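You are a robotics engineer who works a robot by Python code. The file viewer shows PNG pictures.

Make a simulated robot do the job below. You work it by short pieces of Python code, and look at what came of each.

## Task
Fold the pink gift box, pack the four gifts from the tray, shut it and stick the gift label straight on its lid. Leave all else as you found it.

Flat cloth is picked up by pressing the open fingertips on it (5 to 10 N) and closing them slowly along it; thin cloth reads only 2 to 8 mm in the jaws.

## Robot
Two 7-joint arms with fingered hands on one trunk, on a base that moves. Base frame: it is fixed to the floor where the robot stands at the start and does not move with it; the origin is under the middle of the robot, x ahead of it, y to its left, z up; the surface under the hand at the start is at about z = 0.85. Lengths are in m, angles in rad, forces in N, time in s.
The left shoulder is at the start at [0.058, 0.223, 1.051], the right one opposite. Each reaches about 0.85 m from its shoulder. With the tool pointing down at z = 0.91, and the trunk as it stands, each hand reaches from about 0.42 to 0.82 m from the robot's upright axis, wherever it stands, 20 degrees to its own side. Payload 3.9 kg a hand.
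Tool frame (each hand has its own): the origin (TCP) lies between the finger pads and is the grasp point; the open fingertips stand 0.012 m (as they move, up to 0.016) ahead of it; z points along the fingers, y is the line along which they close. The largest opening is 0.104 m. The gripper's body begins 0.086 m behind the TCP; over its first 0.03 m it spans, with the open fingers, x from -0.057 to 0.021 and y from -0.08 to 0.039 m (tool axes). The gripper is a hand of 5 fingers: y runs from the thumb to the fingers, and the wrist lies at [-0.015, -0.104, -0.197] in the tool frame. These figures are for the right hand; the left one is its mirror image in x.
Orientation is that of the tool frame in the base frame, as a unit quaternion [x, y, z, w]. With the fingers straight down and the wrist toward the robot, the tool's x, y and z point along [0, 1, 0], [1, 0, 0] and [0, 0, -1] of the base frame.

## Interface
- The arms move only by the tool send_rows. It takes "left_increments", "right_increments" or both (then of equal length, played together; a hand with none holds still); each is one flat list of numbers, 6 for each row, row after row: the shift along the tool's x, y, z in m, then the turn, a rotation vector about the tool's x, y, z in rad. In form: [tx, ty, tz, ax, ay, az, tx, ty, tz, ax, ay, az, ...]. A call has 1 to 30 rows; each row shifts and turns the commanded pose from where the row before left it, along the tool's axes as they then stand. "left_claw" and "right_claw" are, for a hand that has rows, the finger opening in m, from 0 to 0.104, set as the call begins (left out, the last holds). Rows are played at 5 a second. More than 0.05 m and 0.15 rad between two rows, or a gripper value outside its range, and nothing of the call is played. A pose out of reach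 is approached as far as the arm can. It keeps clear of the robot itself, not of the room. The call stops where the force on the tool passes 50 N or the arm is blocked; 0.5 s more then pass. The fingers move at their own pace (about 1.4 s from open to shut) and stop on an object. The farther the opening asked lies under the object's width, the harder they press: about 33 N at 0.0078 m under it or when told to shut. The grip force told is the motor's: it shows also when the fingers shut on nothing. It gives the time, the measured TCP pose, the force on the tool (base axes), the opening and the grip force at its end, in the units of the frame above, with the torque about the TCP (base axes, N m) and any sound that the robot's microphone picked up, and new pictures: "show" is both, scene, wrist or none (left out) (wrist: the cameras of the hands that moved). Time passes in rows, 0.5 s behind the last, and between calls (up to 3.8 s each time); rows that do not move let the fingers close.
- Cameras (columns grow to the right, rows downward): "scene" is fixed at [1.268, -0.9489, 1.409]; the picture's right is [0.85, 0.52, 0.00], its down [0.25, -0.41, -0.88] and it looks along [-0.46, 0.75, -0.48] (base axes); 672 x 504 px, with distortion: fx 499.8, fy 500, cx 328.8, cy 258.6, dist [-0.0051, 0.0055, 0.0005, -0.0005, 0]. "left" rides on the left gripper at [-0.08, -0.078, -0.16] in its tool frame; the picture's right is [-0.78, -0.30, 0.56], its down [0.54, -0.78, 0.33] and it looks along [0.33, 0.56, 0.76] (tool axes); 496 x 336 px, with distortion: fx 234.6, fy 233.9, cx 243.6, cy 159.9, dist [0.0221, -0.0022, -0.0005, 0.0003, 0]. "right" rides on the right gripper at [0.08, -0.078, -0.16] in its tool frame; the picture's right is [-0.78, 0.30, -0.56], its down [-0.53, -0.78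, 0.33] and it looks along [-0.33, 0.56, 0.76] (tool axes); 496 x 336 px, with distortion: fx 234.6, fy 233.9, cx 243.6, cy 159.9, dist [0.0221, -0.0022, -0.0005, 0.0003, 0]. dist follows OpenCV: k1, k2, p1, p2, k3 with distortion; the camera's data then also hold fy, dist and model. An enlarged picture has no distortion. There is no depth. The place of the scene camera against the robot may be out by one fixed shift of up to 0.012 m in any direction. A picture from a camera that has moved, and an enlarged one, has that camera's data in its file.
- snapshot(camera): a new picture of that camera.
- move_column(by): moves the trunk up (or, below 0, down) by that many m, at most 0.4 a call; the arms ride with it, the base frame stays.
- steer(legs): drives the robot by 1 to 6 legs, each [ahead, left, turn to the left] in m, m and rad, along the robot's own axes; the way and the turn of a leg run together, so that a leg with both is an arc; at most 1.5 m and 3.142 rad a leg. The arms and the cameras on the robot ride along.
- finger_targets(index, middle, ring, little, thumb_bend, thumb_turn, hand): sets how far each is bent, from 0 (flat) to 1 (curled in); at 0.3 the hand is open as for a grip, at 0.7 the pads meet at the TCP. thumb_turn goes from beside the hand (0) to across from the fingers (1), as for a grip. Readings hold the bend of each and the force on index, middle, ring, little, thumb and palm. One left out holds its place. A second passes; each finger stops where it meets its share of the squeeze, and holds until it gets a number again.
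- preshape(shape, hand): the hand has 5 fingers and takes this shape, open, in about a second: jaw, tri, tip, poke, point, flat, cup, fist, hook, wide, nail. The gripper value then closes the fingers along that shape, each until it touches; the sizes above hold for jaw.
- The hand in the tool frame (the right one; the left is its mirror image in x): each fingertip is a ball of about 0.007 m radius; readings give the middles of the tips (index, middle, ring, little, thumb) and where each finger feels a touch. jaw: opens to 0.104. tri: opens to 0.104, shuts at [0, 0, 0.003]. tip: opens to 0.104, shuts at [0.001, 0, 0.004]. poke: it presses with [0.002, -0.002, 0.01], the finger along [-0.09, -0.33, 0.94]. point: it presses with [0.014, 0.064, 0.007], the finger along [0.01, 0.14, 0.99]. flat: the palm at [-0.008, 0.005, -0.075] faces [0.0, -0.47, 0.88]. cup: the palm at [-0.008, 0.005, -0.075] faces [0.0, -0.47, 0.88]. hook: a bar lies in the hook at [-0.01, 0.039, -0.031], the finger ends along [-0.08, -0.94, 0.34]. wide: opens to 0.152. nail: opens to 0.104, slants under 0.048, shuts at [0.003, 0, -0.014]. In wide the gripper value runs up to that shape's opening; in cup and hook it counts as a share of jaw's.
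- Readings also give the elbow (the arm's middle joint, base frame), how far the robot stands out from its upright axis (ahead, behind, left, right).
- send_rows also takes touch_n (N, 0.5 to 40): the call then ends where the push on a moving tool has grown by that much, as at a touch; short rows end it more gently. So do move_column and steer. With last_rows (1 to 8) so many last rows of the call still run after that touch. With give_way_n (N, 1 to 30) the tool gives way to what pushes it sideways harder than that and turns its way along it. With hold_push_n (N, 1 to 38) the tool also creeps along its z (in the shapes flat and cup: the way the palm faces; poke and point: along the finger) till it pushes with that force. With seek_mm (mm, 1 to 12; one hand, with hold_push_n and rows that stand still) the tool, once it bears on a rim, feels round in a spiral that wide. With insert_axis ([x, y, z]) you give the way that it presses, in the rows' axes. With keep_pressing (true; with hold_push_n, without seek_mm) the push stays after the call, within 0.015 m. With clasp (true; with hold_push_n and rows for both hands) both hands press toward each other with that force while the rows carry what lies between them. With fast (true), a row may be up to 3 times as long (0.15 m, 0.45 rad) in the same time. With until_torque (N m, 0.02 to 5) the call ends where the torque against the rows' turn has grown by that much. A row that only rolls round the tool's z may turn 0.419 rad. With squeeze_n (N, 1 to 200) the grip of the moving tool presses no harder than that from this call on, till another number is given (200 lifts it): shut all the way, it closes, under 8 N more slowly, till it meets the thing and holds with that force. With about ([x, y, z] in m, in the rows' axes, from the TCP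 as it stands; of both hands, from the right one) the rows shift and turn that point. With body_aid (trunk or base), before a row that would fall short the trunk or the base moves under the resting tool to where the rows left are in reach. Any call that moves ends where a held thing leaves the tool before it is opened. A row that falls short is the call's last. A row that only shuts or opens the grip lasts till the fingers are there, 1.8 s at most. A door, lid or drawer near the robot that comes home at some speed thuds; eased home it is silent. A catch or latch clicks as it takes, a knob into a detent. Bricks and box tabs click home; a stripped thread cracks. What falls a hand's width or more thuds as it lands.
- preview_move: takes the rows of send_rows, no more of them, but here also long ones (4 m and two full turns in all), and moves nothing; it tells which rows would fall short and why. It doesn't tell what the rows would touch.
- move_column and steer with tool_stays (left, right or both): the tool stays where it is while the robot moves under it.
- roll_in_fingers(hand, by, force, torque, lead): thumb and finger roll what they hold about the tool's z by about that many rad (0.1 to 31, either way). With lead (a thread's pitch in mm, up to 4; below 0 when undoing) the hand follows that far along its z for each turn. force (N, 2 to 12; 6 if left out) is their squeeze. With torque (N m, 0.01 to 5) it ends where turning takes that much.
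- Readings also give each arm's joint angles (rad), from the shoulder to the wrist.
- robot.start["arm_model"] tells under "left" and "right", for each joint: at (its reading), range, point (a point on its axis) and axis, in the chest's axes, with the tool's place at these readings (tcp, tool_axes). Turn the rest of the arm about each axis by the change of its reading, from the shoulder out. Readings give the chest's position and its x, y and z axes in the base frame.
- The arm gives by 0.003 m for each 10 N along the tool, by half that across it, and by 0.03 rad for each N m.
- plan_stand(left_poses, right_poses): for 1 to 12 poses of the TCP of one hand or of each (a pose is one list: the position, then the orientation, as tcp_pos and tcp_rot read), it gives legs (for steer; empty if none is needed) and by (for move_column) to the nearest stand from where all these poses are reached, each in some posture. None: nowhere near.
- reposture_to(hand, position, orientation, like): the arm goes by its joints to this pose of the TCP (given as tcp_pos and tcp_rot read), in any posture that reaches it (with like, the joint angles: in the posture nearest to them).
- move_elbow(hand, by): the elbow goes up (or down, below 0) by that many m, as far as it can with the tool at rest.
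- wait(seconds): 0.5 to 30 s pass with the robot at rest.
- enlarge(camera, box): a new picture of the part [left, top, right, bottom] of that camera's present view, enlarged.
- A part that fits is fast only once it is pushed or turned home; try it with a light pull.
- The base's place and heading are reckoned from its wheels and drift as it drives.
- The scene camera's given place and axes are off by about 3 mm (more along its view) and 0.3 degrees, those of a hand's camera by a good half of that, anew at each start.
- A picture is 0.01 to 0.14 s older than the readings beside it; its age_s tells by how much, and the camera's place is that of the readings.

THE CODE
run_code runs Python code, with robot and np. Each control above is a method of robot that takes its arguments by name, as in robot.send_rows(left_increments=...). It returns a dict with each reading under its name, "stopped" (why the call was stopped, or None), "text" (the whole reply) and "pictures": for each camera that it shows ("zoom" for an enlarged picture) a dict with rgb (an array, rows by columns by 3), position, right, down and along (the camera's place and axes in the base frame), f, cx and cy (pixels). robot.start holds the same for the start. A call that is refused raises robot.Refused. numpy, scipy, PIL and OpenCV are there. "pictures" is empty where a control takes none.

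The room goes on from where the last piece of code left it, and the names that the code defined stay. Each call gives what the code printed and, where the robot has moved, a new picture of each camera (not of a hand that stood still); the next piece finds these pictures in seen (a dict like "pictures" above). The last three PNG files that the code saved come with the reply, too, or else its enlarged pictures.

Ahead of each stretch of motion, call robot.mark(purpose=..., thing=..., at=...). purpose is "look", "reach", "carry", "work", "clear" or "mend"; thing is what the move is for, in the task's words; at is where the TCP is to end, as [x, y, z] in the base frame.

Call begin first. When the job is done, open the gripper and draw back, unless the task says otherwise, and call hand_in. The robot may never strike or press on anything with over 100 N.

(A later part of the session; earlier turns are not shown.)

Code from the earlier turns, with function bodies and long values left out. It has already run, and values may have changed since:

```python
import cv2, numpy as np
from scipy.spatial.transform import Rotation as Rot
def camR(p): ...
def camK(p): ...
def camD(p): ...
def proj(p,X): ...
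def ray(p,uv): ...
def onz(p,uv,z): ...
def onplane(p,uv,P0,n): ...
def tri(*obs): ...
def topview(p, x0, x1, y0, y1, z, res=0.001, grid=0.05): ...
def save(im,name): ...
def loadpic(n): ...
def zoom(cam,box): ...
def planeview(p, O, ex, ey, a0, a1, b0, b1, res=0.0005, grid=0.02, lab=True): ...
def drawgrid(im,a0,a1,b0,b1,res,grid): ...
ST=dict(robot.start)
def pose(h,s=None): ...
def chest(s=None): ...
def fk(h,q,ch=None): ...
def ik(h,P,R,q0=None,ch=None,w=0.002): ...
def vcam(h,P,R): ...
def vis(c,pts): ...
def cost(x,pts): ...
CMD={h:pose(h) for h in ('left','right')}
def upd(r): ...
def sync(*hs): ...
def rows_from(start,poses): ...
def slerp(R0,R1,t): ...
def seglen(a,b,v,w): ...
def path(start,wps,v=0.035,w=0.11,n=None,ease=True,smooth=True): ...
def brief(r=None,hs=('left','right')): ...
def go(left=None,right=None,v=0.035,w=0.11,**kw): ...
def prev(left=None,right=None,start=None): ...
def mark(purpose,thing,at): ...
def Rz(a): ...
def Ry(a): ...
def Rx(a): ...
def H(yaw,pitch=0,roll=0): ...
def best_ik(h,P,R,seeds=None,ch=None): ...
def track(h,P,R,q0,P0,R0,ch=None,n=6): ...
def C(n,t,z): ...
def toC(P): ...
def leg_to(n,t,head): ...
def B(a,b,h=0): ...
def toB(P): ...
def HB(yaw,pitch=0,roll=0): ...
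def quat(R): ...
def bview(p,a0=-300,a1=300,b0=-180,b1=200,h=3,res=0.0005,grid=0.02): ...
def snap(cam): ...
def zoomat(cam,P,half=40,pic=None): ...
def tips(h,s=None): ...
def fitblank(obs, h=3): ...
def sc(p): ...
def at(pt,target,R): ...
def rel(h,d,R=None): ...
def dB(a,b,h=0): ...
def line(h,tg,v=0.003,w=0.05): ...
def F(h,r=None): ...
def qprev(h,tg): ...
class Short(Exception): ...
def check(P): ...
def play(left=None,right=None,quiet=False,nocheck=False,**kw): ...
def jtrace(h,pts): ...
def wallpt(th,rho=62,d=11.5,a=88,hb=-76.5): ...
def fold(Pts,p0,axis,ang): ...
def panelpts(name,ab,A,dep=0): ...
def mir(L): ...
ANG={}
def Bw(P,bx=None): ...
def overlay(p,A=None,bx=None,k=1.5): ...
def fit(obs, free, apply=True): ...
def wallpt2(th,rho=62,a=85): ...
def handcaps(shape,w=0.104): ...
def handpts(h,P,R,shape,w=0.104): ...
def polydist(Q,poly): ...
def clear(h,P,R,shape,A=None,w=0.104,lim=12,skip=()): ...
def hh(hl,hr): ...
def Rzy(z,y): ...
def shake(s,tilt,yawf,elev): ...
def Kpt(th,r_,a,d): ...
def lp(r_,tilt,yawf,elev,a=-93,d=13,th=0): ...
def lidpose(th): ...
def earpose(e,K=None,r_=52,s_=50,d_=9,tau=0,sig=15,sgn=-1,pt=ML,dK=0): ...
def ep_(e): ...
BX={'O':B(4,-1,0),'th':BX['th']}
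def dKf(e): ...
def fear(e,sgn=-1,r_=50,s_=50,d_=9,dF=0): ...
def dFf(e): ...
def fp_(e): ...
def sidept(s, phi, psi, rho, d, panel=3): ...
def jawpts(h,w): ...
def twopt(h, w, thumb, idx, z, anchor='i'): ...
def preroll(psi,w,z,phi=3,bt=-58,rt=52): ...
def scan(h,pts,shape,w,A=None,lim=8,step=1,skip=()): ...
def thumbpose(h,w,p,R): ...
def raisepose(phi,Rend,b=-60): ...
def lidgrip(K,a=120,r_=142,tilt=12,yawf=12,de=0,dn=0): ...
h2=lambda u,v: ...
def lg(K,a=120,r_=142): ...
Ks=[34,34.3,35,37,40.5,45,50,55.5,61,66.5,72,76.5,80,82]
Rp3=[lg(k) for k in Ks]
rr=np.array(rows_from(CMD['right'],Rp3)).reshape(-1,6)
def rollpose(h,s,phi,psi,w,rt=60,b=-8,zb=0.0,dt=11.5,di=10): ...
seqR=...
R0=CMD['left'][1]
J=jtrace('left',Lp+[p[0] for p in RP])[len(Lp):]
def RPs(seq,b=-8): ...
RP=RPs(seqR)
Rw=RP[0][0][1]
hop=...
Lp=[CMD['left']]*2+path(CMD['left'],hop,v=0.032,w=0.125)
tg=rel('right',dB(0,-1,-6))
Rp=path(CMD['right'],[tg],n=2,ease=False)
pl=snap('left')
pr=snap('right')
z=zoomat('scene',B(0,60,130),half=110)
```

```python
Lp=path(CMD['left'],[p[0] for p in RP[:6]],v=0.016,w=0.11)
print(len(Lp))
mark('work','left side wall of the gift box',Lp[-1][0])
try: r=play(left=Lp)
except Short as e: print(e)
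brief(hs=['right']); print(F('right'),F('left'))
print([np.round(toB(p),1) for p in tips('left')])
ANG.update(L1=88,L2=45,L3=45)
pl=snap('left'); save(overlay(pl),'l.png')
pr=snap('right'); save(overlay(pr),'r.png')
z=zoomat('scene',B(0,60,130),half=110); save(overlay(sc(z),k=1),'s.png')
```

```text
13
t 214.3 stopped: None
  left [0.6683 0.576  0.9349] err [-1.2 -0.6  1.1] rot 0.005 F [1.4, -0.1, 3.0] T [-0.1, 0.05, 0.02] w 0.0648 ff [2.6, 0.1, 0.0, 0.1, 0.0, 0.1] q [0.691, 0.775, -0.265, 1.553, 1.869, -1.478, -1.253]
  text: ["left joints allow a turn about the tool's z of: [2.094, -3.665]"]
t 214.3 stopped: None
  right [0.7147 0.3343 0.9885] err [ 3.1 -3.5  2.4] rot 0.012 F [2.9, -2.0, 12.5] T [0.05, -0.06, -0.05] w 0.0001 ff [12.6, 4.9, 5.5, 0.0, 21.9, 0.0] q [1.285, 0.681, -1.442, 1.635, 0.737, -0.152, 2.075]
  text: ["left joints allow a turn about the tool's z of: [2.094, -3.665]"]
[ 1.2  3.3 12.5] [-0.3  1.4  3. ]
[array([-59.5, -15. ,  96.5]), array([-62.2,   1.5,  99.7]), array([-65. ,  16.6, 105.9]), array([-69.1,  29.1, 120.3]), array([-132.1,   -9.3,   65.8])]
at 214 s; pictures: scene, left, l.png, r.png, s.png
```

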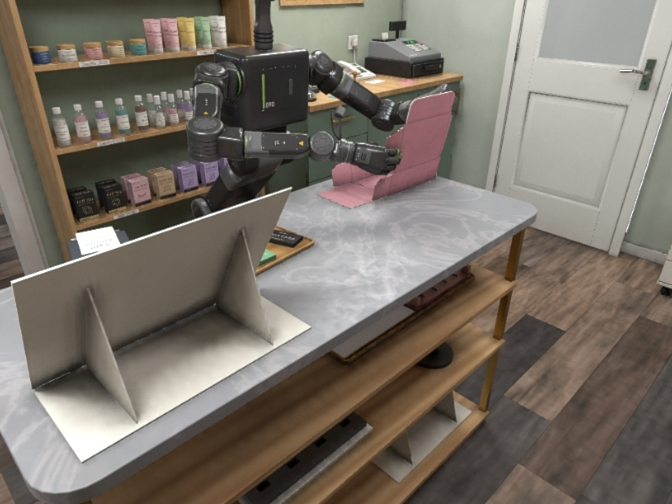

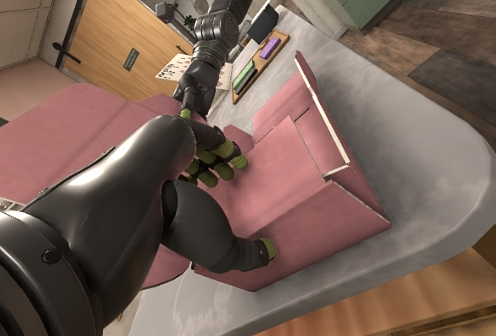

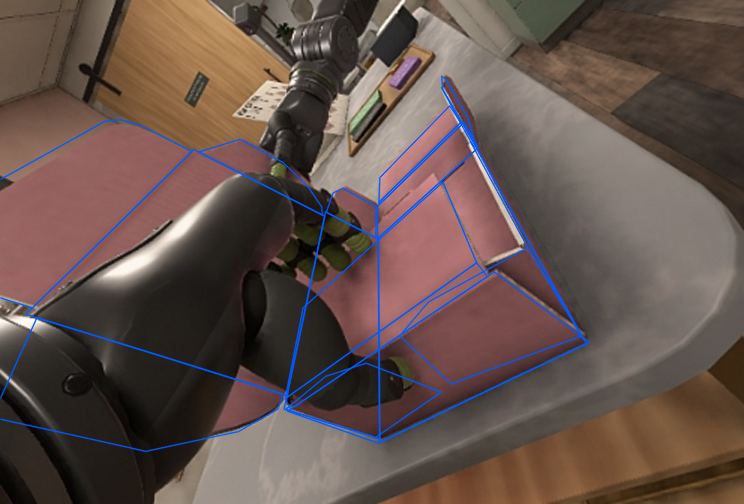

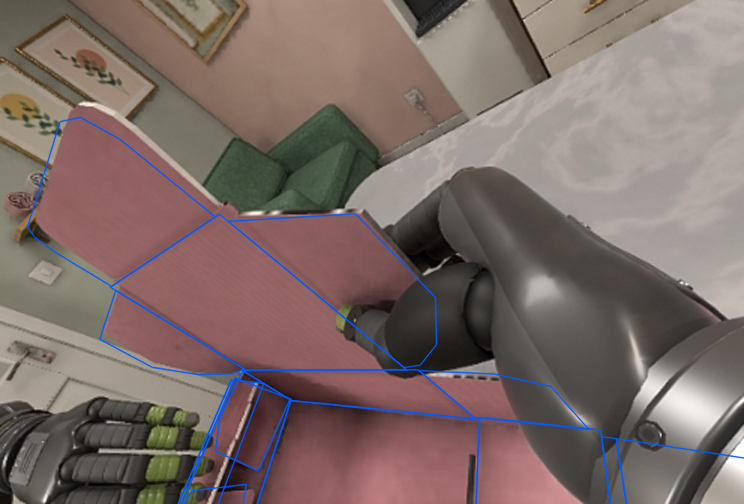

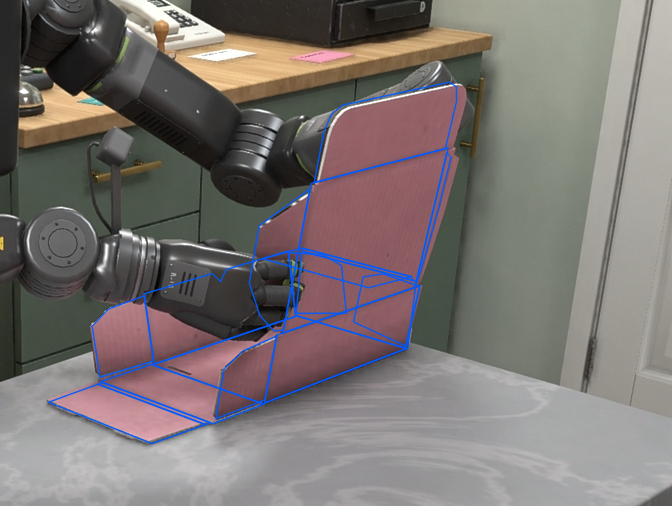

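```python
za=zoomat('left',B(-116,-80,70),half=50); save(za['rgb'],'a.png')
zb_=zoomat('right',B(-110,60,60),half=45); save(zb_['rgb'],'b.png')
zc=zoomat('scene',B(-116,80,60),half=25); save(zc['rgb'],'c.png')
```

```text
at 214 s; pictures: a.png, b.png, c.png
```

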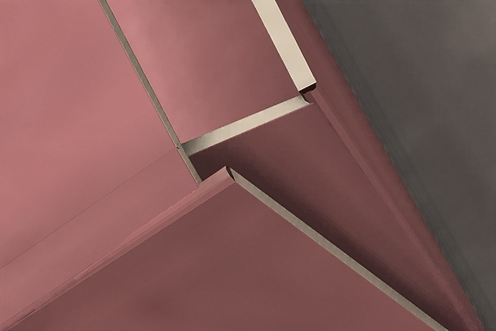

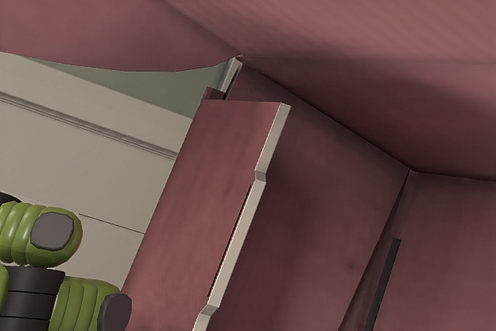

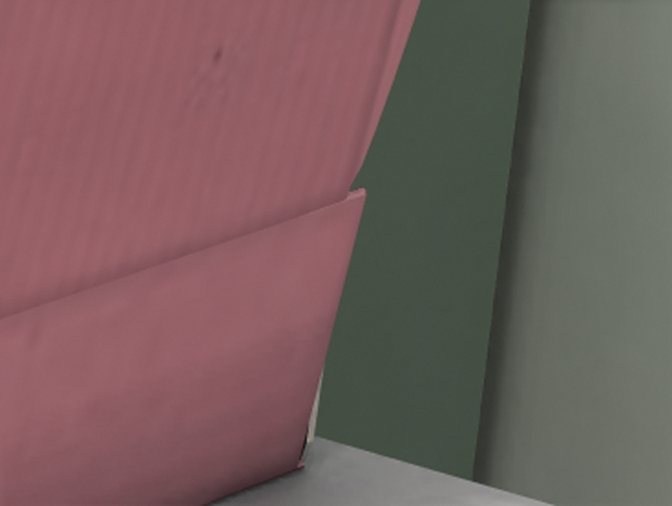

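```python
RP2=RPs([(89,104,0.05,58),(89,120,0.046,55),(89,135,0.046,52),(89,150,0.046,48)])
print([(q[1],round(q[2])) for q in RP2])
Lp=path(CMD['left'],[p[0] for p in RP2],v=0.012,w=0.11)
print(len(Lp))
mark('work','left inner wall of the gift box',Lp[-1][0])
try: r=play(left=Lp,left_claw=0.046)
except Short as e: print(e)
brief(hs=['right']); print(F('right'),F('left'))
print([np.round(toB(p),1) for p in tips('left')])
ANG.update(L1=89,L2=75,L3=75)
pl=snap('left'); save(overlay(pl),'l.png')
pr=snap('right'); save(overlay(pr),'r.png')
zb_=zoomat('right',B(-110,50,40),half=45); save(zb_['rgb'],'b.png')
```

```text
[(np.float64(43.5), 19), (np.float64(43.5), 10), (np.float64(50.5), -2), (np.float64(61.5), -18)]
9
t 216.6 stopped: stopped in row 9 (left hand): the force on the tool passed its limit at 51 N (the readings are from after the stop); the commanded pose is now the measured one
  left [0.6692 0.569  0.93  ] err [0. 0. 0.] rot 0.0 F [-2.4, 2.7, 12.0] T [-0.36, 0.21, 0.0] w 0.0427 ff [10.7, 2.1, 0.0, 0.0, 7.4, 0.1] q [1.045, 0.7, -0.635, 1.618, 1.45, -1.745, -0.923]
  text: ["left joints allow a turn about the tool's z of: [2.269, -1.92]", 'stops so far: 1, the hardest at 51 N', 'stopped in row 9 (left hand): the force on the tool passed its limit at 51 N (the readings are from after the stop); the commanded pose is now the measured one']
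stopped: stopped in row 9 (left hand): the force on the tool passed its limit at 51 N (the readings are from after the stop); the commanded pose is now the measured one
t 216.6 stopped: stopped in row 9 (left hand): the force on the tool passed its limit at 51 N (the readings are from after the stop); the commanded pose is now the measured one
  right [0.7143 0.3346 0.9903] err [0. 0. 0.] rot 0.0 F [0.4, -1.6, 3.2] T [0.04, -0.04, 0.0] w 0.0001 ff [15.2, 4.1, 5.5, 0.0, 24.2, 0.1] q [1.274, 0.681, -1.428, 1.637, 0.726, -0.147, 2.07]
  text: ["left joints allow a turn about the tool's z of: [2.269, -1.92]", 'stops so far: 1, the hardest at 51 N', 'stopped in row 9 (left hand): the force on the tool passed its limit at 51 N (the readings are from after the stop); the commanded pose is now the measured one']
[1.4 0.8 3.2] [-2. -3. 12.]
[array([-61.6, -13.5,  70.2]), array([-64.3,   3.8,  72.4]), array([-64.5,  19.9,  76.6]), array([-59.8,  33.9,  90. ]), array([-119.1,   -9.1,   81.6])]
at 217 s; hardest force stop 51 N; pictures: scene, left, l.png, r.png, b.png
```

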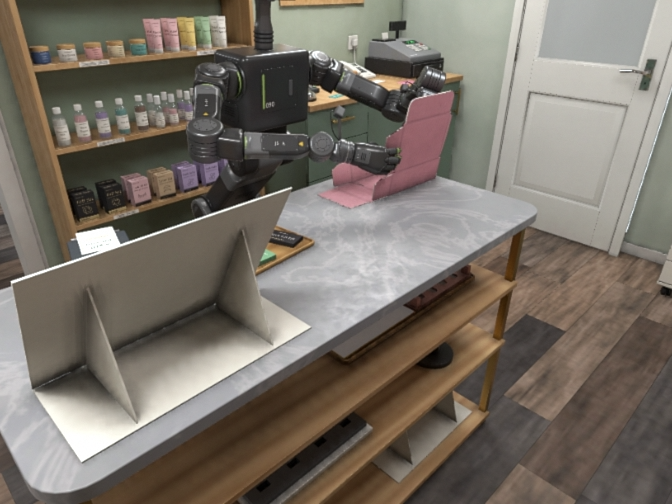

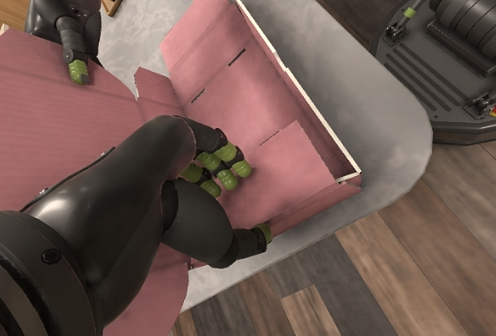

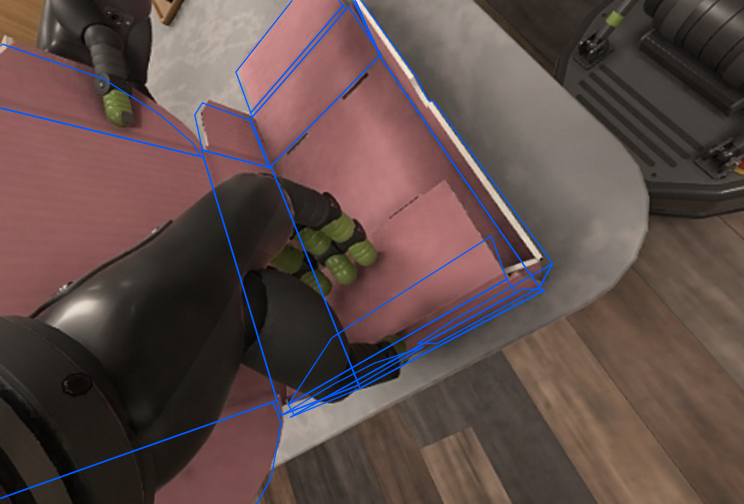

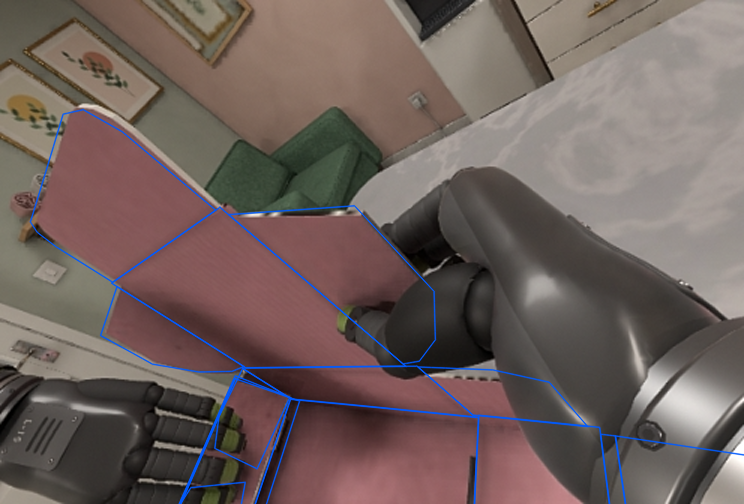

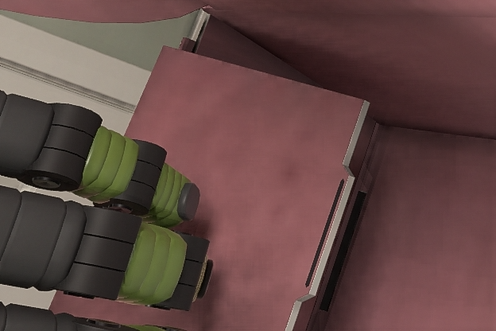

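```python
print(r['text'])
za=zoomat('left',B(-112,-76,70),half=40); save(za['rgb'],'a.png')
zb_=zoomat('right',B(-112,72,70),half=25); save(zb_['rgb'],'b.png')
zc=zoomat('left',B(-116,0,70),half=60); save(zc['rgb'],'c.png')
```

```text
t: 214.3
left_tcp_pos: [0.6683, 0.576, 0.9349]
left_tcp_rot: [0.966, -0.111, 0.071, 0.225]
left_contact_force: [1.4, -0.1, 3.0]
left_wrist_torque: [-0.1, 0.05, 0.02]
left_grip_width: 0.0648
left_grasp_force: 0.0
left_shape: jaw
left_bend: [0.45, 0.46, 0.46, 0.46, 0.45, 0.99]
left_finger forces: [2.6, 0.1, 0.0, 0.1, 0.0, 0.1]
left_fingertips: [[-0.0058, 0.0398, 0.0045], [0.0112, 0.0387, 0.0039], [0.0274, 0.0387, 0.0003], [0.0426, 0.0409, -0.0116], [0.0001, -0.039, 0.0031]]
left_touch: [[-0.0093, 0.043, 0.0118], -, -, -, -]
left_joint angles: [0.691, 0.775, -0.265, 1.553, 1.869, -1.478, -1.253]
left_elbow: [0.4277, 0.8585, 0.9591]
right_tcp_pos: [0.7147, 0.3343, 0.9885]
right_tcp_rot: [0.637, 0.441, 0.492, -0.397]
right_contact_force: [2.9, -2.0, 12.5]
right_wrist_torque: [0.05, -0.06, -0.05]
right_grip_width: 0.0001
right_grasp_force: 22.3
right_shape: jaw
right_bend: [0.71, 0.71, 0.72, 0.72, 0.68, 1.0]
right_finger forces: [12.6, 4.9, 5.5, 0.0, 21.9, 0.0]
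right_fingertips: [[0.0066, 0.003, 0.0037], [-0.0104, 0.0022, 0.0032], [-0.0268, -0.0001, -0.0006], [-0.042, 0.0008, -0.0127], [0.0002, -0.0093, 0.0022]]
right_touch: [[0.0081, -0.0012, 0.0045], [-0.0092, -0.0035, 0.0028], [-0.0273, -0.0045, 0.0001], -, [-0.0006, -0.0049, 0.0033]]
right_joint angles: [1.285, 0.681, -1.442, 1.635, 0.737, -0.152, 2.075]
right_elbow: [0.3164, -0.0032, 1.0536]
left joints allow a turn about the tool's z of: [2.094, -3.665]
trunk travel left (down, up): [-0.258, 0.134]
robot x, y, heading: [0.142, 0.4642, -0.242]
stands out: [0.629, 0.39, 0.522, 0.484]
chest position: [0.133, 0.4687, 1.1426]
chest axes: [[0.9685, -0.2401, -0.0662], [0.2406, 0.9706, -0.0004], [0.0644, -0.0156, 0.9978]]
at 217 s; pictures: a.png, b.png, c.png
```

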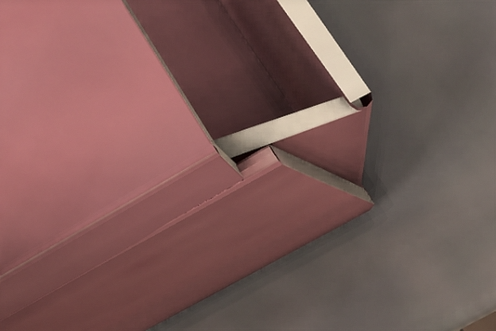

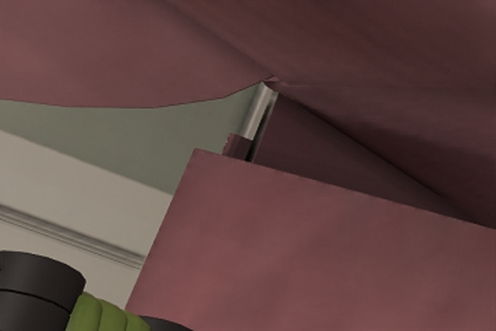

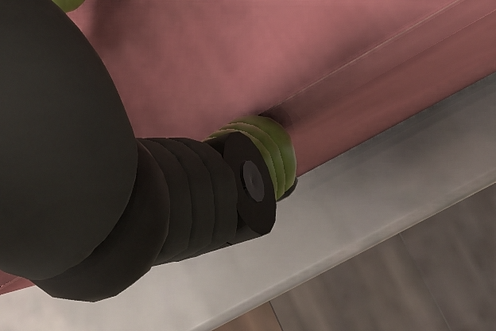

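```python
for k in ('left_touch','left_bend','left_finger forces','left_fingertips','left_grasp_force'): print(k,ST[k])
p_,R_=pose('left')
for t_ in ST['left_touch']:
    if t_ is not None and not isinstance(t_,str) and len(t_)==3: print(toB(p_+R_@np.array(t_)).round(1))
print(toB(p_), R_[:,2]@dB(1000,0), R_[2,2])
obs=[(za,(373,205),'L1',(-119,-78),3),(za,(271,147),'L1',(-193,-78),3),(za,(218,148),'L3',(-201,-74.5),3),(za,(370,95),'F',(-116,-151),3),(pl,(447/1.5,181/1.5),'L3',(-270.5,-72),3)]
A,bx=fit(obs,['F','L1','L2','L3','pose'],apply=False)
save(overlay(za,A,bx,k=1.5),'a.png'); save(overlay(pl,A,bx),'l.png'); save(overlay(zb_,A,bx,k=1.5),'b.png')
```

```text
left_touch [[-0.0115, 0.0338, 0.0108], [0.0058, 0.0257, 0.0107], None, None, [-0.002, -0.0219, 0.0037]]
left_bend [0.52, 0.54, 0.55, 0.55, 0.54, 1.0]
left_finger forces [10.7, 2.1, 0.0, 0.0, 7.4, 0.1]
left_fingertips [[-0.0065, 0.0312, 0.0036], [0.0109, 0.0282, 0.0032], [0.0272, 0.0272, 0.0004], [0.0423, 0.0294, -0.0126], [-0.0019, -0.0274, 0.0035]]
left_grasp_force 9.5
[-60.4 -17.9  62.2]
[-68.2  -0.7  65.1]
[-113.7   -9.2   80.3]
[-91.4829  -7.3911  80.    ] -0.18668165412845475 -0.9795311588353304
fit {'F': 82.0, 'L1': 93.8, 'L2': -35.9, 'L3': 145.5} [ 4.6 -2.  -0.2] res [1.  0.4 0.3 0.8 0.2]
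at 217 s; pictures: a.png, l.png, b.png
```

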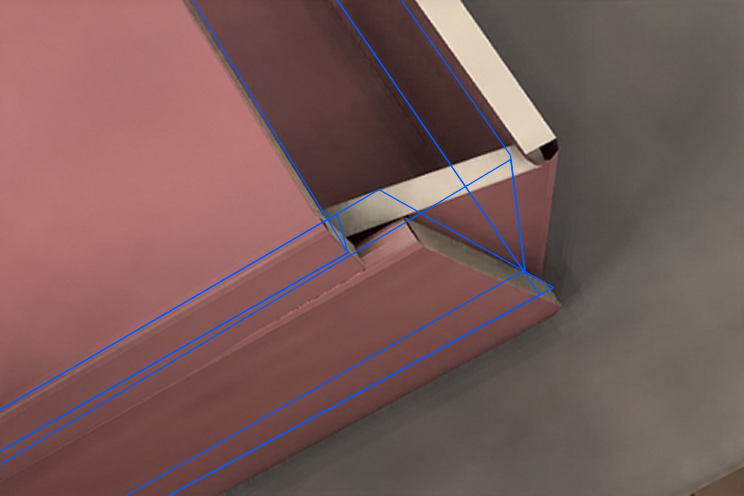

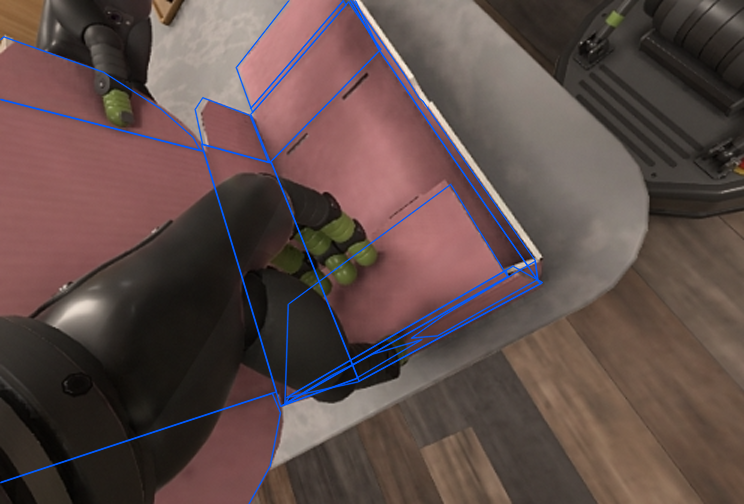

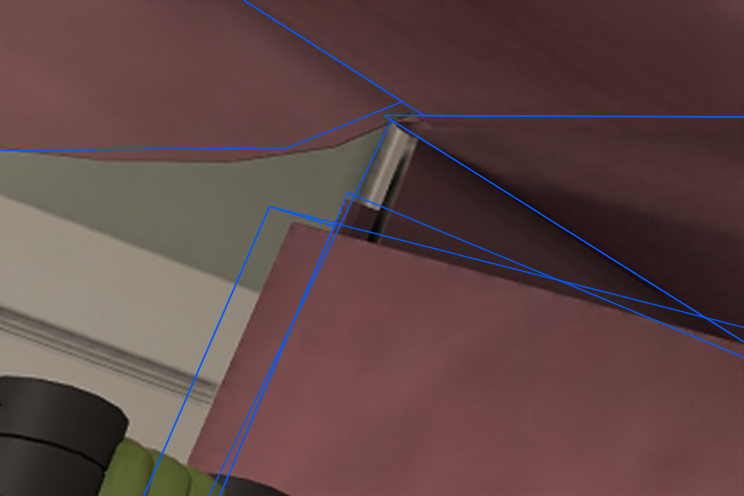

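```python
zl=zoomat('left',B(112,0,3),half=60); save(overlay(zl,k=1.5),'a.png')
zs=sc(zoomat('scene',B(60,60,30),half=80)); save(overlay(zs,k=1),'s.png')
zr=zoomat('right',B(-112,50,20),half=45); save(overlay(zr,k=1.5),'b.png')
```

```text
at 217 s; pictures: a.png, s.png, b.png
```

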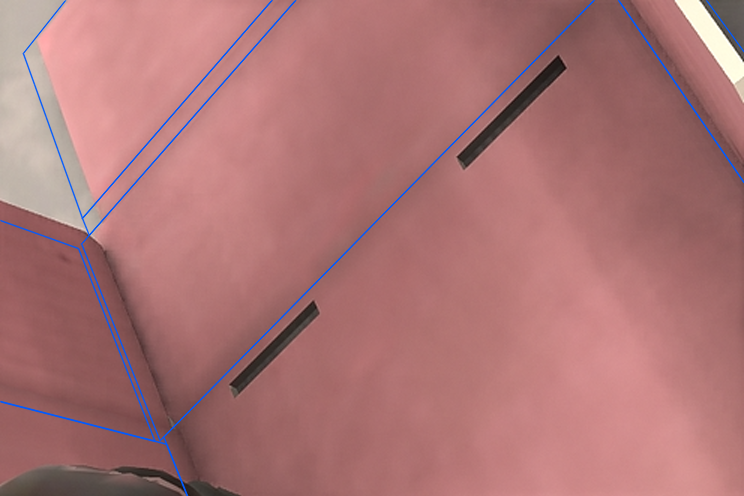

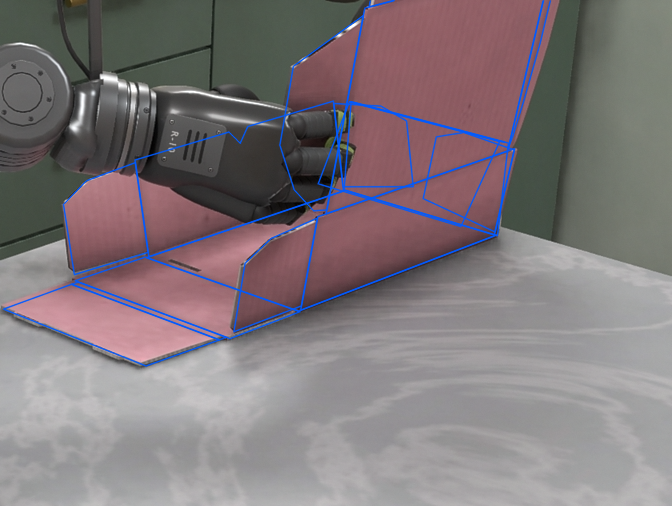

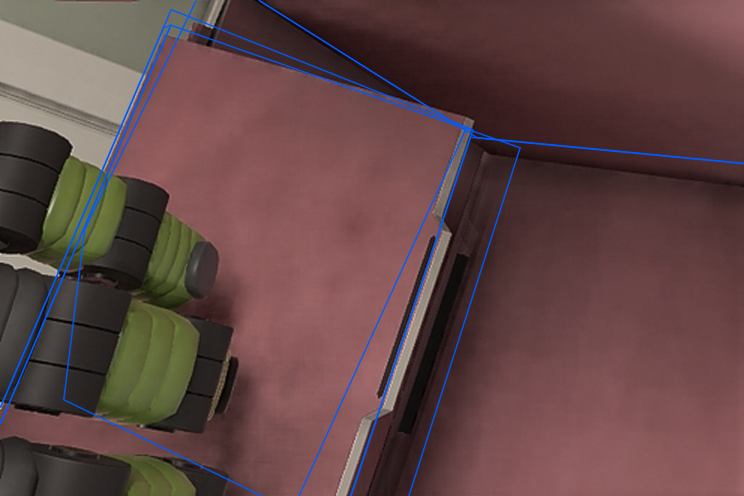

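```python
h15=lambda u,v:((u+0.5)/1.5-0.5,(v+0.5)/1.5-0.5)
ANG.update(L2=55,L3=55,L1=91)
obs=[(zl,h15(511,113),'base',(112.7,-40.7)),(zl,h15(275,349),'base',(112.7,40.7)),(zr,h15(433,345),'base',(-112.7,40.7)),(zs,(2,306),'R3',(270.5,-72)),(zs,(146,363),'R3',(270.5,72)),(zs,(516,149),'K',(-116,150),3),
(za,(373,205),'L1',(-119,-78),3),(za,(271,147),'L1',(-193,-78),3),(za,(218,148),'L3',(-201,-74.5),3),(za,(370,95),'F',(-116,-151),3),(pl,(447/1.5,181/1.5),'L3',(-270.5,-72),3),(zr,h15(473,120),'L3',(-270.5,72),0),(zr,h15(170,35),'L3',(-200.5,74.5),3)]
A,bx=fit(obs,['F','K','L1','L3','pose'],apply=False)
for o in obs:
    W=Bw(panelpts(o[2],o[3],A,o[4] if len(o)>4 else 0),bx)[0]; d=ray(o[0],o[1])[0]; v=W-np.array(o[0]['position']); e=-(v-d*(v@d))
    print(o[2],o[3],np.array([e@dB(1000,0),e@dB(0,1000),e[2]]).__mul__(1000).round(1))
print(toB(np.array(za['position'])),toB(np.array(zr['position'])))
```

```text
fit {'F': 82.7, 'K': 80.6, 'L1': 91.7, 'L3': 59.4} [ 1.8 -2.   0.2] res [2.3 2.9 2.  2.6 2.7 1.  3.3 4.9 4.3 1.3 1.5 1.6 2.2]
base (112.7, -40.7) [-1.1 -1.5 -1.4]
base (112.7, 40.7) [-0.3 -2.4 -1.6]
base (-112.7, 40.7) [ 1.1 -0.4 -1.7]
R3 (270.5, -72) [-1.6  0.4  2. ]
R3 (270.5, 72) [-1.9  1.   1.7]
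K (-116, 150) [-0.4  0.2  0.9]
L1 (-119, -78) [3.  1.4 0.4]
L1 (-193, -78) [4.8 0.3 0.8]
L3 (-201, -74.5) [-4.2  0.9 -0.6]
F (-116, -151) [ 1.2 -0.   0.2]
L3 (-270.5, -72) [-0.8  1.3 -0.2]
L3 (-270.5, 72) [-0.8 -1.1  0.9]
L3 (-200.5, 74.5) [ 0.9 -0.2 -2. ]
[-136.9789  -99.6982  244.7   ] [260.0191  22.0733 253.5   ]
at 217 s; pictures: none, as the robot has not moved
```

```python
BX['O']=B(3,-1.5,0); ANG.update(F=82,K=81)
g=rollpose('left',-1,86,113,0.05,58,b=-7,zb=0.05,dt=12); print(g[1],g[2])
I_,T_=jawpts('left',0.05)
P0,R0=CMD['left']
i0=P0+R0@I_; i1=g[0][0]+g[0][1]@I_
print(toB(i0),toB(i1))
Lp=[at(I_,i0+(i1-i0)*s1,slerp(R0,g[0][1],s2)) for s1,s2 in ((0.35,0.02),(0.75,0.12),(1,0.35),(1,0.62),(1,0.86),(1,1))]
print([toB(p+R@T_).round(0) for p,R in Lp])
Rp=path(CMD['right'],[rel('right',dB(0,-0.7,-4))],n=3,ease=False)
mark('mend','left inner wall of the gift box',Lp[-1][0])
try: r=play(left=Lp,right=Rp,left_claw=0.05)
except Short as e: print(e)
print(F('right'),F('left'),ST['left_grasp_force'])
print([np.round(toB(p),1) for p in tips('left')])
ANG.update(L1=86,L2=40,L3=73)
pl=snap('left'); save(overlay(pl),'l.png')
za=zoomat('left',B(-112,-76,70),half=40); save(za['rgb'],'a.png')
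zb_=zoomat('right',B(-112,72,70),half=25); save(zb_['rgb'],'b.png')
```

```text
46.0 14.25521593524291
[-64.5838 -11.1721  65.8465] [-70.9524 -12.8926  73.8009]
[array([-130.,   -6.,   83.]), array([-133.,   -7.,   83.]), array([-136.,   -7.,   78.]), array([-136.,   -7.,   71.]), array([-135.,   -7.,   64.]), array([-135.,   -7.,   60.])]
t 218.5 stopped: None
  left [0.6719 0.578  0.92  ] err [ 1.5 -0.5 -3.8] rot 0.024 F [0.6, -0.9, 3.1] T [-0.13, 0.08, 0.01] w 0.0504 ff [0.6, 2.6, 0.0, 0.1, 0.1, 0.0] q [0.857, 0.742, -0.421, 1.473, 1.74, -1.63, -1.147]
  right [0.7142 0.3346 0.9904] err [ 0.6 -0.2  4.1] rot 0.006 F [1.4, -3.1, 8.5] T [0.02, -0.05, -0.01] w 0.0001 ff [13.8, 4.4, 5.6, 0.0, 22.6, 0.0] q [1.265, 0.679, -1.421, 1.635, 0.721, -0.143, 2.066]
  text: ["left joints allow a turn about the tool's z of: [2.094, -3.665]", "right joints allow a turn about the tool's z of: [2.443, -1.92]", 'stops so far: 1, the hardest at 51 N']
[2.6 2.2 8.5] [0.7 0.8 3.1] 0.1
[array([-72.6, -11.5,  73. ]), array([-71.1,   4.7,  74. ]), array([-72.7,  22.2,  78.3]), array([-73. ,  35.7,  91.9]), array([-135.3,   -5.9,   59.6])]
at 218 s; pictures: scene, left, l.png, a.png, b.png
```

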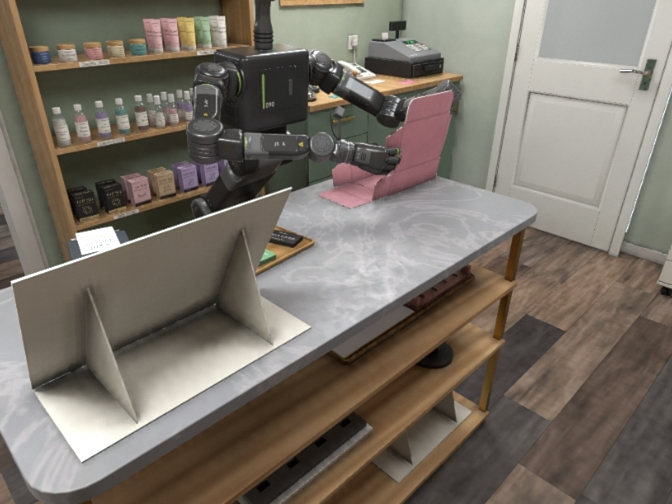

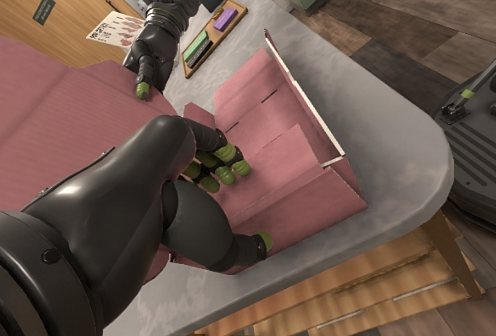

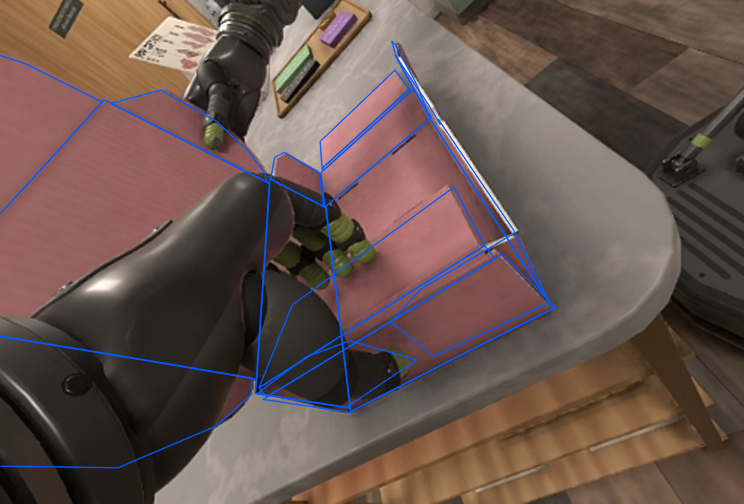

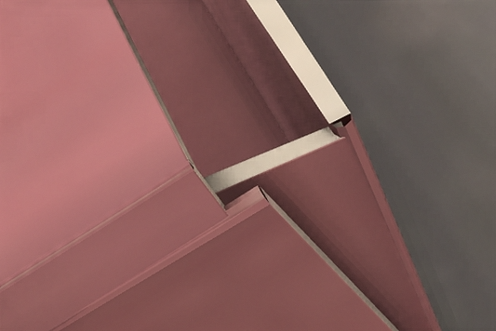

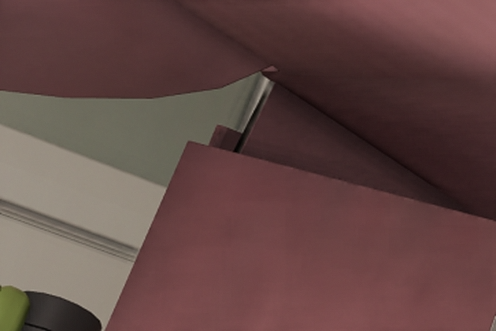

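```python
def linedir(pic,uv1,uv2,rise):
    # heading (deg from +b toward +a) of a line seen from uv1 to uv2 that rises by the given angle
    n=np.cross(ray(pic,uv1)[0],ray(pic,uv2)[0]); n=np.array([n@dB(1000,0),n@dB(0,1000),n[2]])
    hs=np.radians(np.arange(-60,60,0.1)); t=np.radians(rise)
    v=np.c_[np.sin(hs)*np.cos(t),np.cos(hs)*np.cos(t),np.full_like(hs,np.sin(t))]
    return round(float(np.degrees(hs[np.argmin(np.abs(v@n))])),1)
print('bridge',linedir(za,(192,166),(0,289),0),'ear',[linedir(za,(329,126),(205,178),r_) for r_ in (0,4,8,12)])
print('rear: bridge',linedir(zb_,(190,142),(105,331),0),'ear',[linedir(zb_,(274,80),(240,152),-r_) for r_ in (0,4,8,12)])
obs=[(za,(259,186),'L1',(-193,-78),0),(za,(226,209),'L2',(-193,-74.5),1.5),(za,(192,165),'L3',(-200,-74.5),3),(za,(350,115),'F',(-116,-151),3),(pl,h15(448,187),'L3',(-270.5,-72),3),(pl,h15(552,308),'L1',(-119,-78),3),(zb_,(190,142),'L3',(-200,74.5),3),(zb_,(217,126),'L1',(-193,78),3)]
A,bx=fit(obs,['F','L1','L2','L3'],apply=False)
save(overlay(za,{**A,'eFL':90},bx,k=1.5),'a.png'); save(overlay(zb_,{**A,'eKL':90},bx,k=1.5),'b.png')
```

```text
bridge -0.2 ear [12.0, 9.0, 6.1, 3.0]
rear: bridge 2.3 ear [6.5, -1.9, -10.5, -19.7]
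fit {'F': 83.4, 'L1': 87.8, 'L2': 92.6, 'L3': 18.6} [] res [1.7 1.8 3.  1.5 3.4 3.1 1.3 4.4]
at 218 s; pictures: a.png, b.png
```

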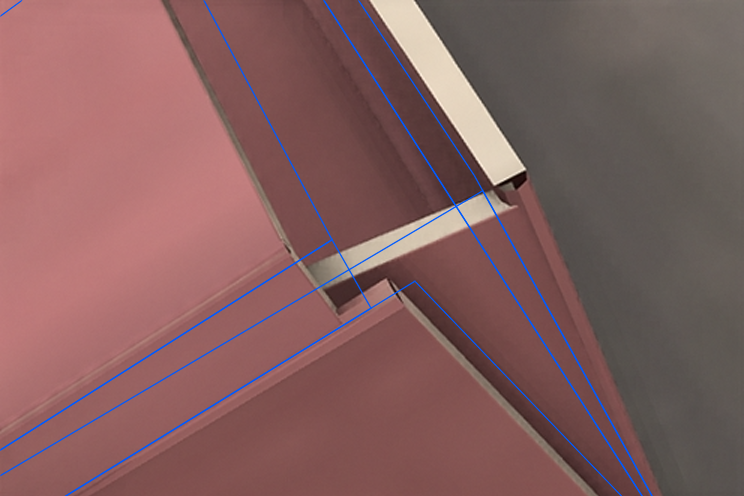

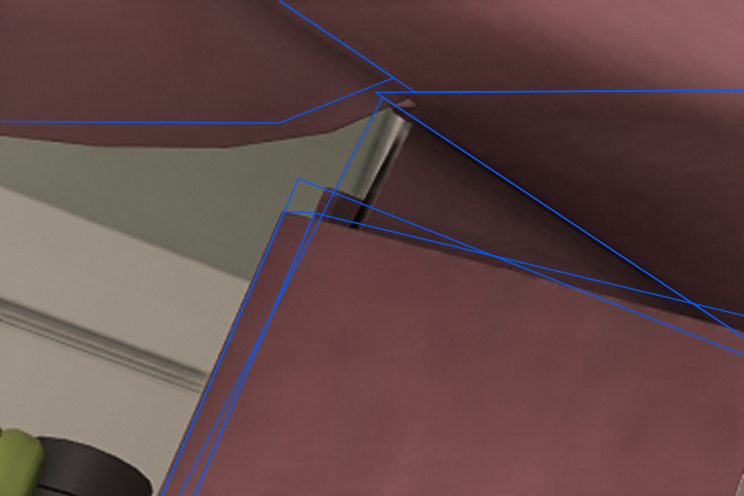

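```python
def idxpose(h,w,a,hh_,pitch,b=-12,s=-1,zb=0.03):
    t=np.radians(pitch); v=np.array([-s*np.cos(t),np.sin(t)]); zz=np.array([v[1],-v[0]])*(-s)
    return at(jawpts(h,w)[0],B(a,b,hh_),Rzy((zz[0],zb,zz[1]),(v[0],0,v[1])))
W=[idxpose('left',0.05,-75,67,8),idxpose('left',0.05,-77.5,59,2),idxpose('left',0.05,-78,54,-2)]
Lp=path(CMD['left'],W,n=6)
mark('work','left inner wall of the gift box',Lp[-1][0])
try: r=play(left=Lp)
except Short as e: print(e)
print(F('right'),F('left'),ST['left_grasp_force'])
print([np.round(toB(p),1) for p in tips('left')])
ANG.update(L1=85,L2=68,L3=68)
pl=snap('left'); save(overlay(pl),'l.png')
za=zoomat('left',B(-112,-76,70),half=40); save(za['rgb'],'a.png')
zb_=zoomat('right',B(-112,62,50),half=35); save(zb_['rgb'],'b.png')
```

```text
t 220.0 stopped: None
  left [0.6753 0.582  0.9086] err [ 2.4 -1.8 -4.6] rot 0.023 F [-1.5, -0.5, 2.8] T [-0.08, 0.06, -0.06] w 0.0491 ff [0.1, 1.8, 0.0, 0.0, 0.1, 0.0] q [0.965, 0.726, -0.569, 1.525, 1.541, -1.7, -1.042]
  text: ["left joints allow a turn about the tool's z of: [2.094, -3.665]", 'stops so far: 1, the hardest at 51 N']
[1.9 1.7 9.7] [ 0.9 -1.3  2.8] 0.0
[array([-77.7,  -9.4,  52.9]), array([-77.5,   7.6,  53.3]), array([-76.4,  24.4,  57.3]), array([-72.9,  38.1,  70.2]), array([-141.8,   -3.8,   57.4])]
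at 220 s; pictures: scene, left, l.png, a.png, b.png
```

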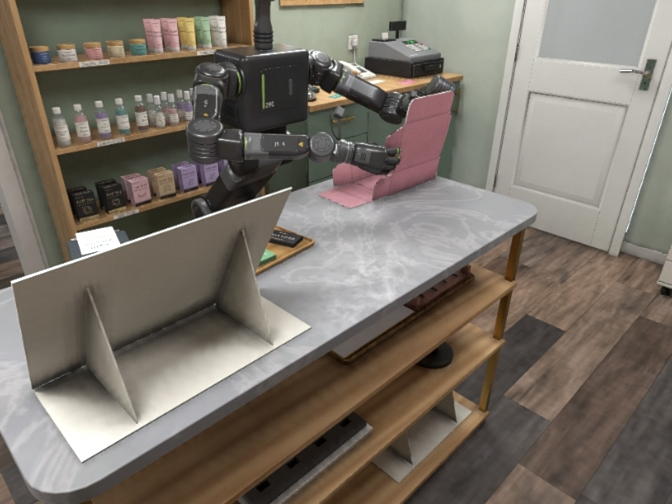

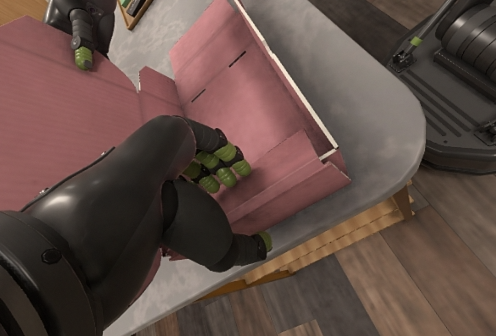

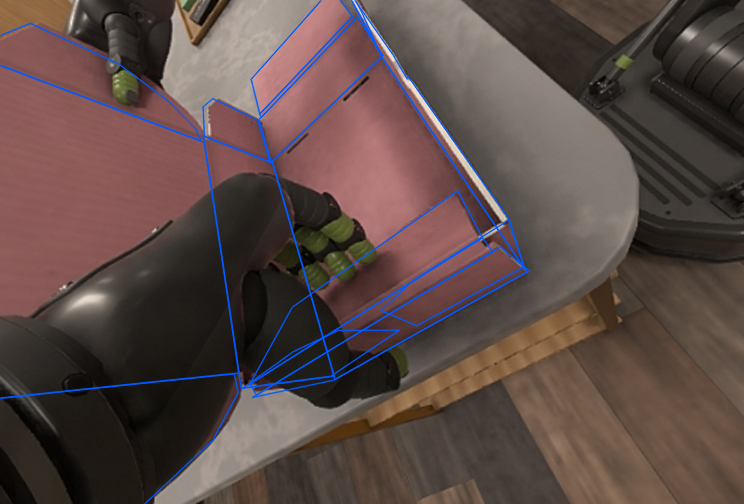

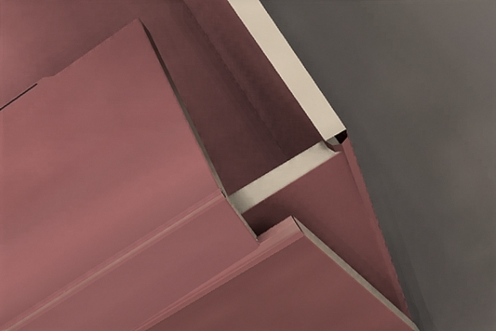

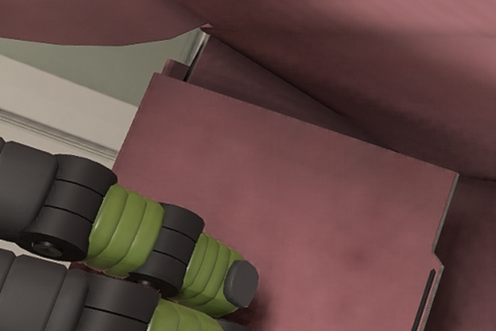

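```python
Rq=HB(-90,-1)
Lp=[(B(a,-5,h_),slerp(CMD['left'][1],Rq,s)) for a,h_,s in ((-115,58,0.2),(-117,52,0.4),(-117.5,46,0.6),(-117.5,41,0.8),(-117.3,38,1),(-117,37,1),(-117,37,1),(-117,37,1))]
Pr,Rr_=CMD['right']; hinge=B(118,76.5,1.5); ax=dB(1000,0)
def rotabout(PR,c,ax,deg):
    Q=Rot.from_rotvec(np.array(ax)/np.linalg.norm(ax)*np.radians(deg)).as_matrix(); return (c+Q@(PR[0]-c),Q@PR[1])
Rp=[rotabout(CMD['right'],hinge,ax,d) for d in (0.5,1.5,3,4.5,5.5,6)]
print(toB(CMD['right'][0]),toB(Rp[-1][0]))
mark('work','left inner wall of the gift box',Lp[-1][0])
try: r=play(left=Lp,right=Rp,left_claw=0.0,right_claw=0.0,squeeze_n=12)
except Short as e: print(e)
print(F('right'),F('left'),ST['left_grasp_force'])
print([np.round(toB(p),1) for p in tips('left')])
ANG.update(L1=90,L2=90,L3=90,K=87)
pl=snap('left'); save(overlay(pl),'l.png')
za=zoomat('left',B(-112,-66,50),half=50); save(za['rgb'],'a.png')
zb_=zoomat('right',B(-112,55,35),half=45); save(zb_['rgb'],'b.png')
```

```text
[119.3525  99.4834 136.3   ] [119.3525  85.267  137.964 ]
t 222.1 stopped: None
  left [0.6773 0.5905 0.8833] err [ 1.2  0.  -3.7] rot 0.025 F [0.4, -1.5, 2.2] T [-0.02, -0.05, -0.07] w 0.0291 ff [0.1, 0.4, 1.3, 0.6, 0.7, 0.1] q [0.925, 0.726, -0.571, 1.471, 1.543, -1.679, -1.103]
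  right [0.7004 0.3395 0.9908] err [0.5 0.9 2.8] rot 0.01 F [-0.1, -1.5, 9.1] T [0.03, 0.0, -0.01] w 0.0001 ff [7.4, 3.1, 2.4, 0.0, 12.0, 0.0] q [1.131, 0.686, -1.279, 1.696, 0.583, -0.168, 2.028]
  text: ["left joints allow a turn about the tool's z of: [2.094, -2.269]", "right joints allow a turn about the tool's z of: [2.793, -2.094]", 'stops so far: 1, the hardest at 51 N']
[1.5 0.3 9.1] [1.3 0.8 2.2] 2.3
[array([-86.4, -10.3,  27.9]), array([-86.1,   7.2,  28.3]), array([-88.8,  23.8,  32.4]), array([-94.6,  38. ,  45.3]), array([-130. ,   -3.1,   30.9])]
at 222 s; pictures: scene, right, left, l.png, a.png, b.png
```

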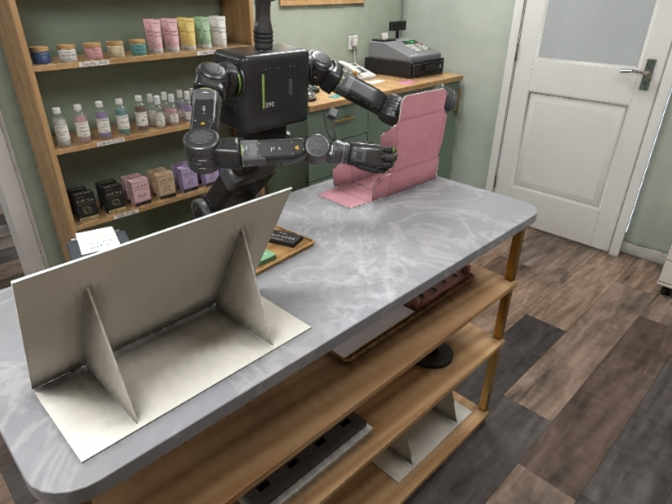

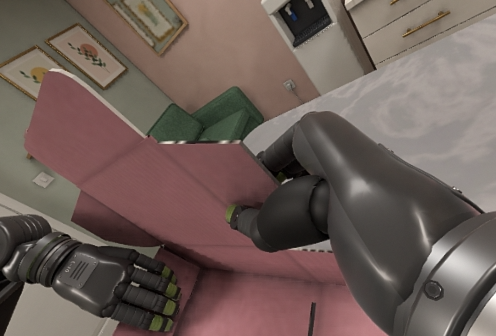

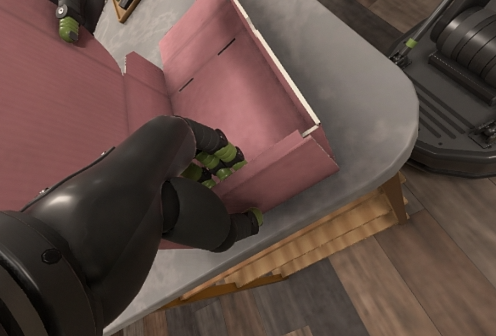

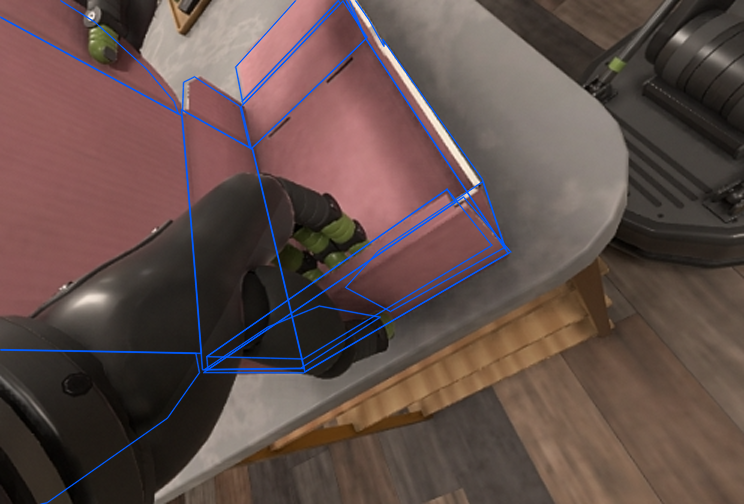

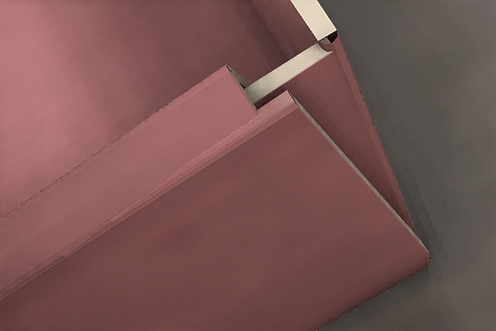

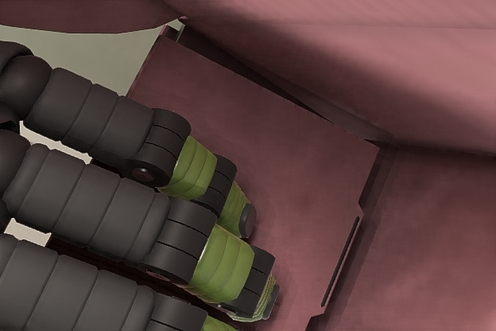

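```python
try: r=play(left=[CMD['left']]*4,left_claw=0.0,squeeze_n=25)
except Short as e: print(e)
print(F('left'),ST['left_grasp_force'],ST['left_touch'])
print([np.round(toB(p),1) for p in tips('left')])
pl=snap('left'); save(overlay(pl),'l.png')
za=zoomat('left',B(-112,-66,50),half=50); save(za['rgb'],'a.png')
zb_=zoomat('right',B(-112,55,35),half=45); save(zb_['rgb'],'b.png')
```

```text
t 223.5 stopped: None
  left [0.6777 0.595  0.8805] err [ 1.6  4.5 -6.5] rot 0.028 F [-0.3, 7.0, -0.7] T [-0.03, -0.01, -0.11] w 0.0223 ff [6.9, 2.8, 1.9, 0.0, 18.6, 0.1] q [0.923, 0.73, -0.571, 1.47, 1.541, -1.684, -1.107]
  text: ["left joints allow a turn about the tool's z of: [2.094, -2.269]", 'stops so far: 1, the hardest at 51 N']
[-6.7 -2.2 -0.7] 24.4 [[-0.0056, 0.0169, 0.0043], [0.0116, 0.0166, 0.0041], [0.0263, 0.0159, -0.0001], None, [-0.0005, 0.0011, -0.0002]]
[array([-99.9, -10.6,  26.7]), array([-99.4,   6.1,  26.4]), array([-100.5,   21.8,   30.7]), array([-97.3,  37.3,  41.8]), array([-126.2,   -5.4,   31.4])]
at 223 s; pictures: scene, left, l.png, a.png, b.png
```

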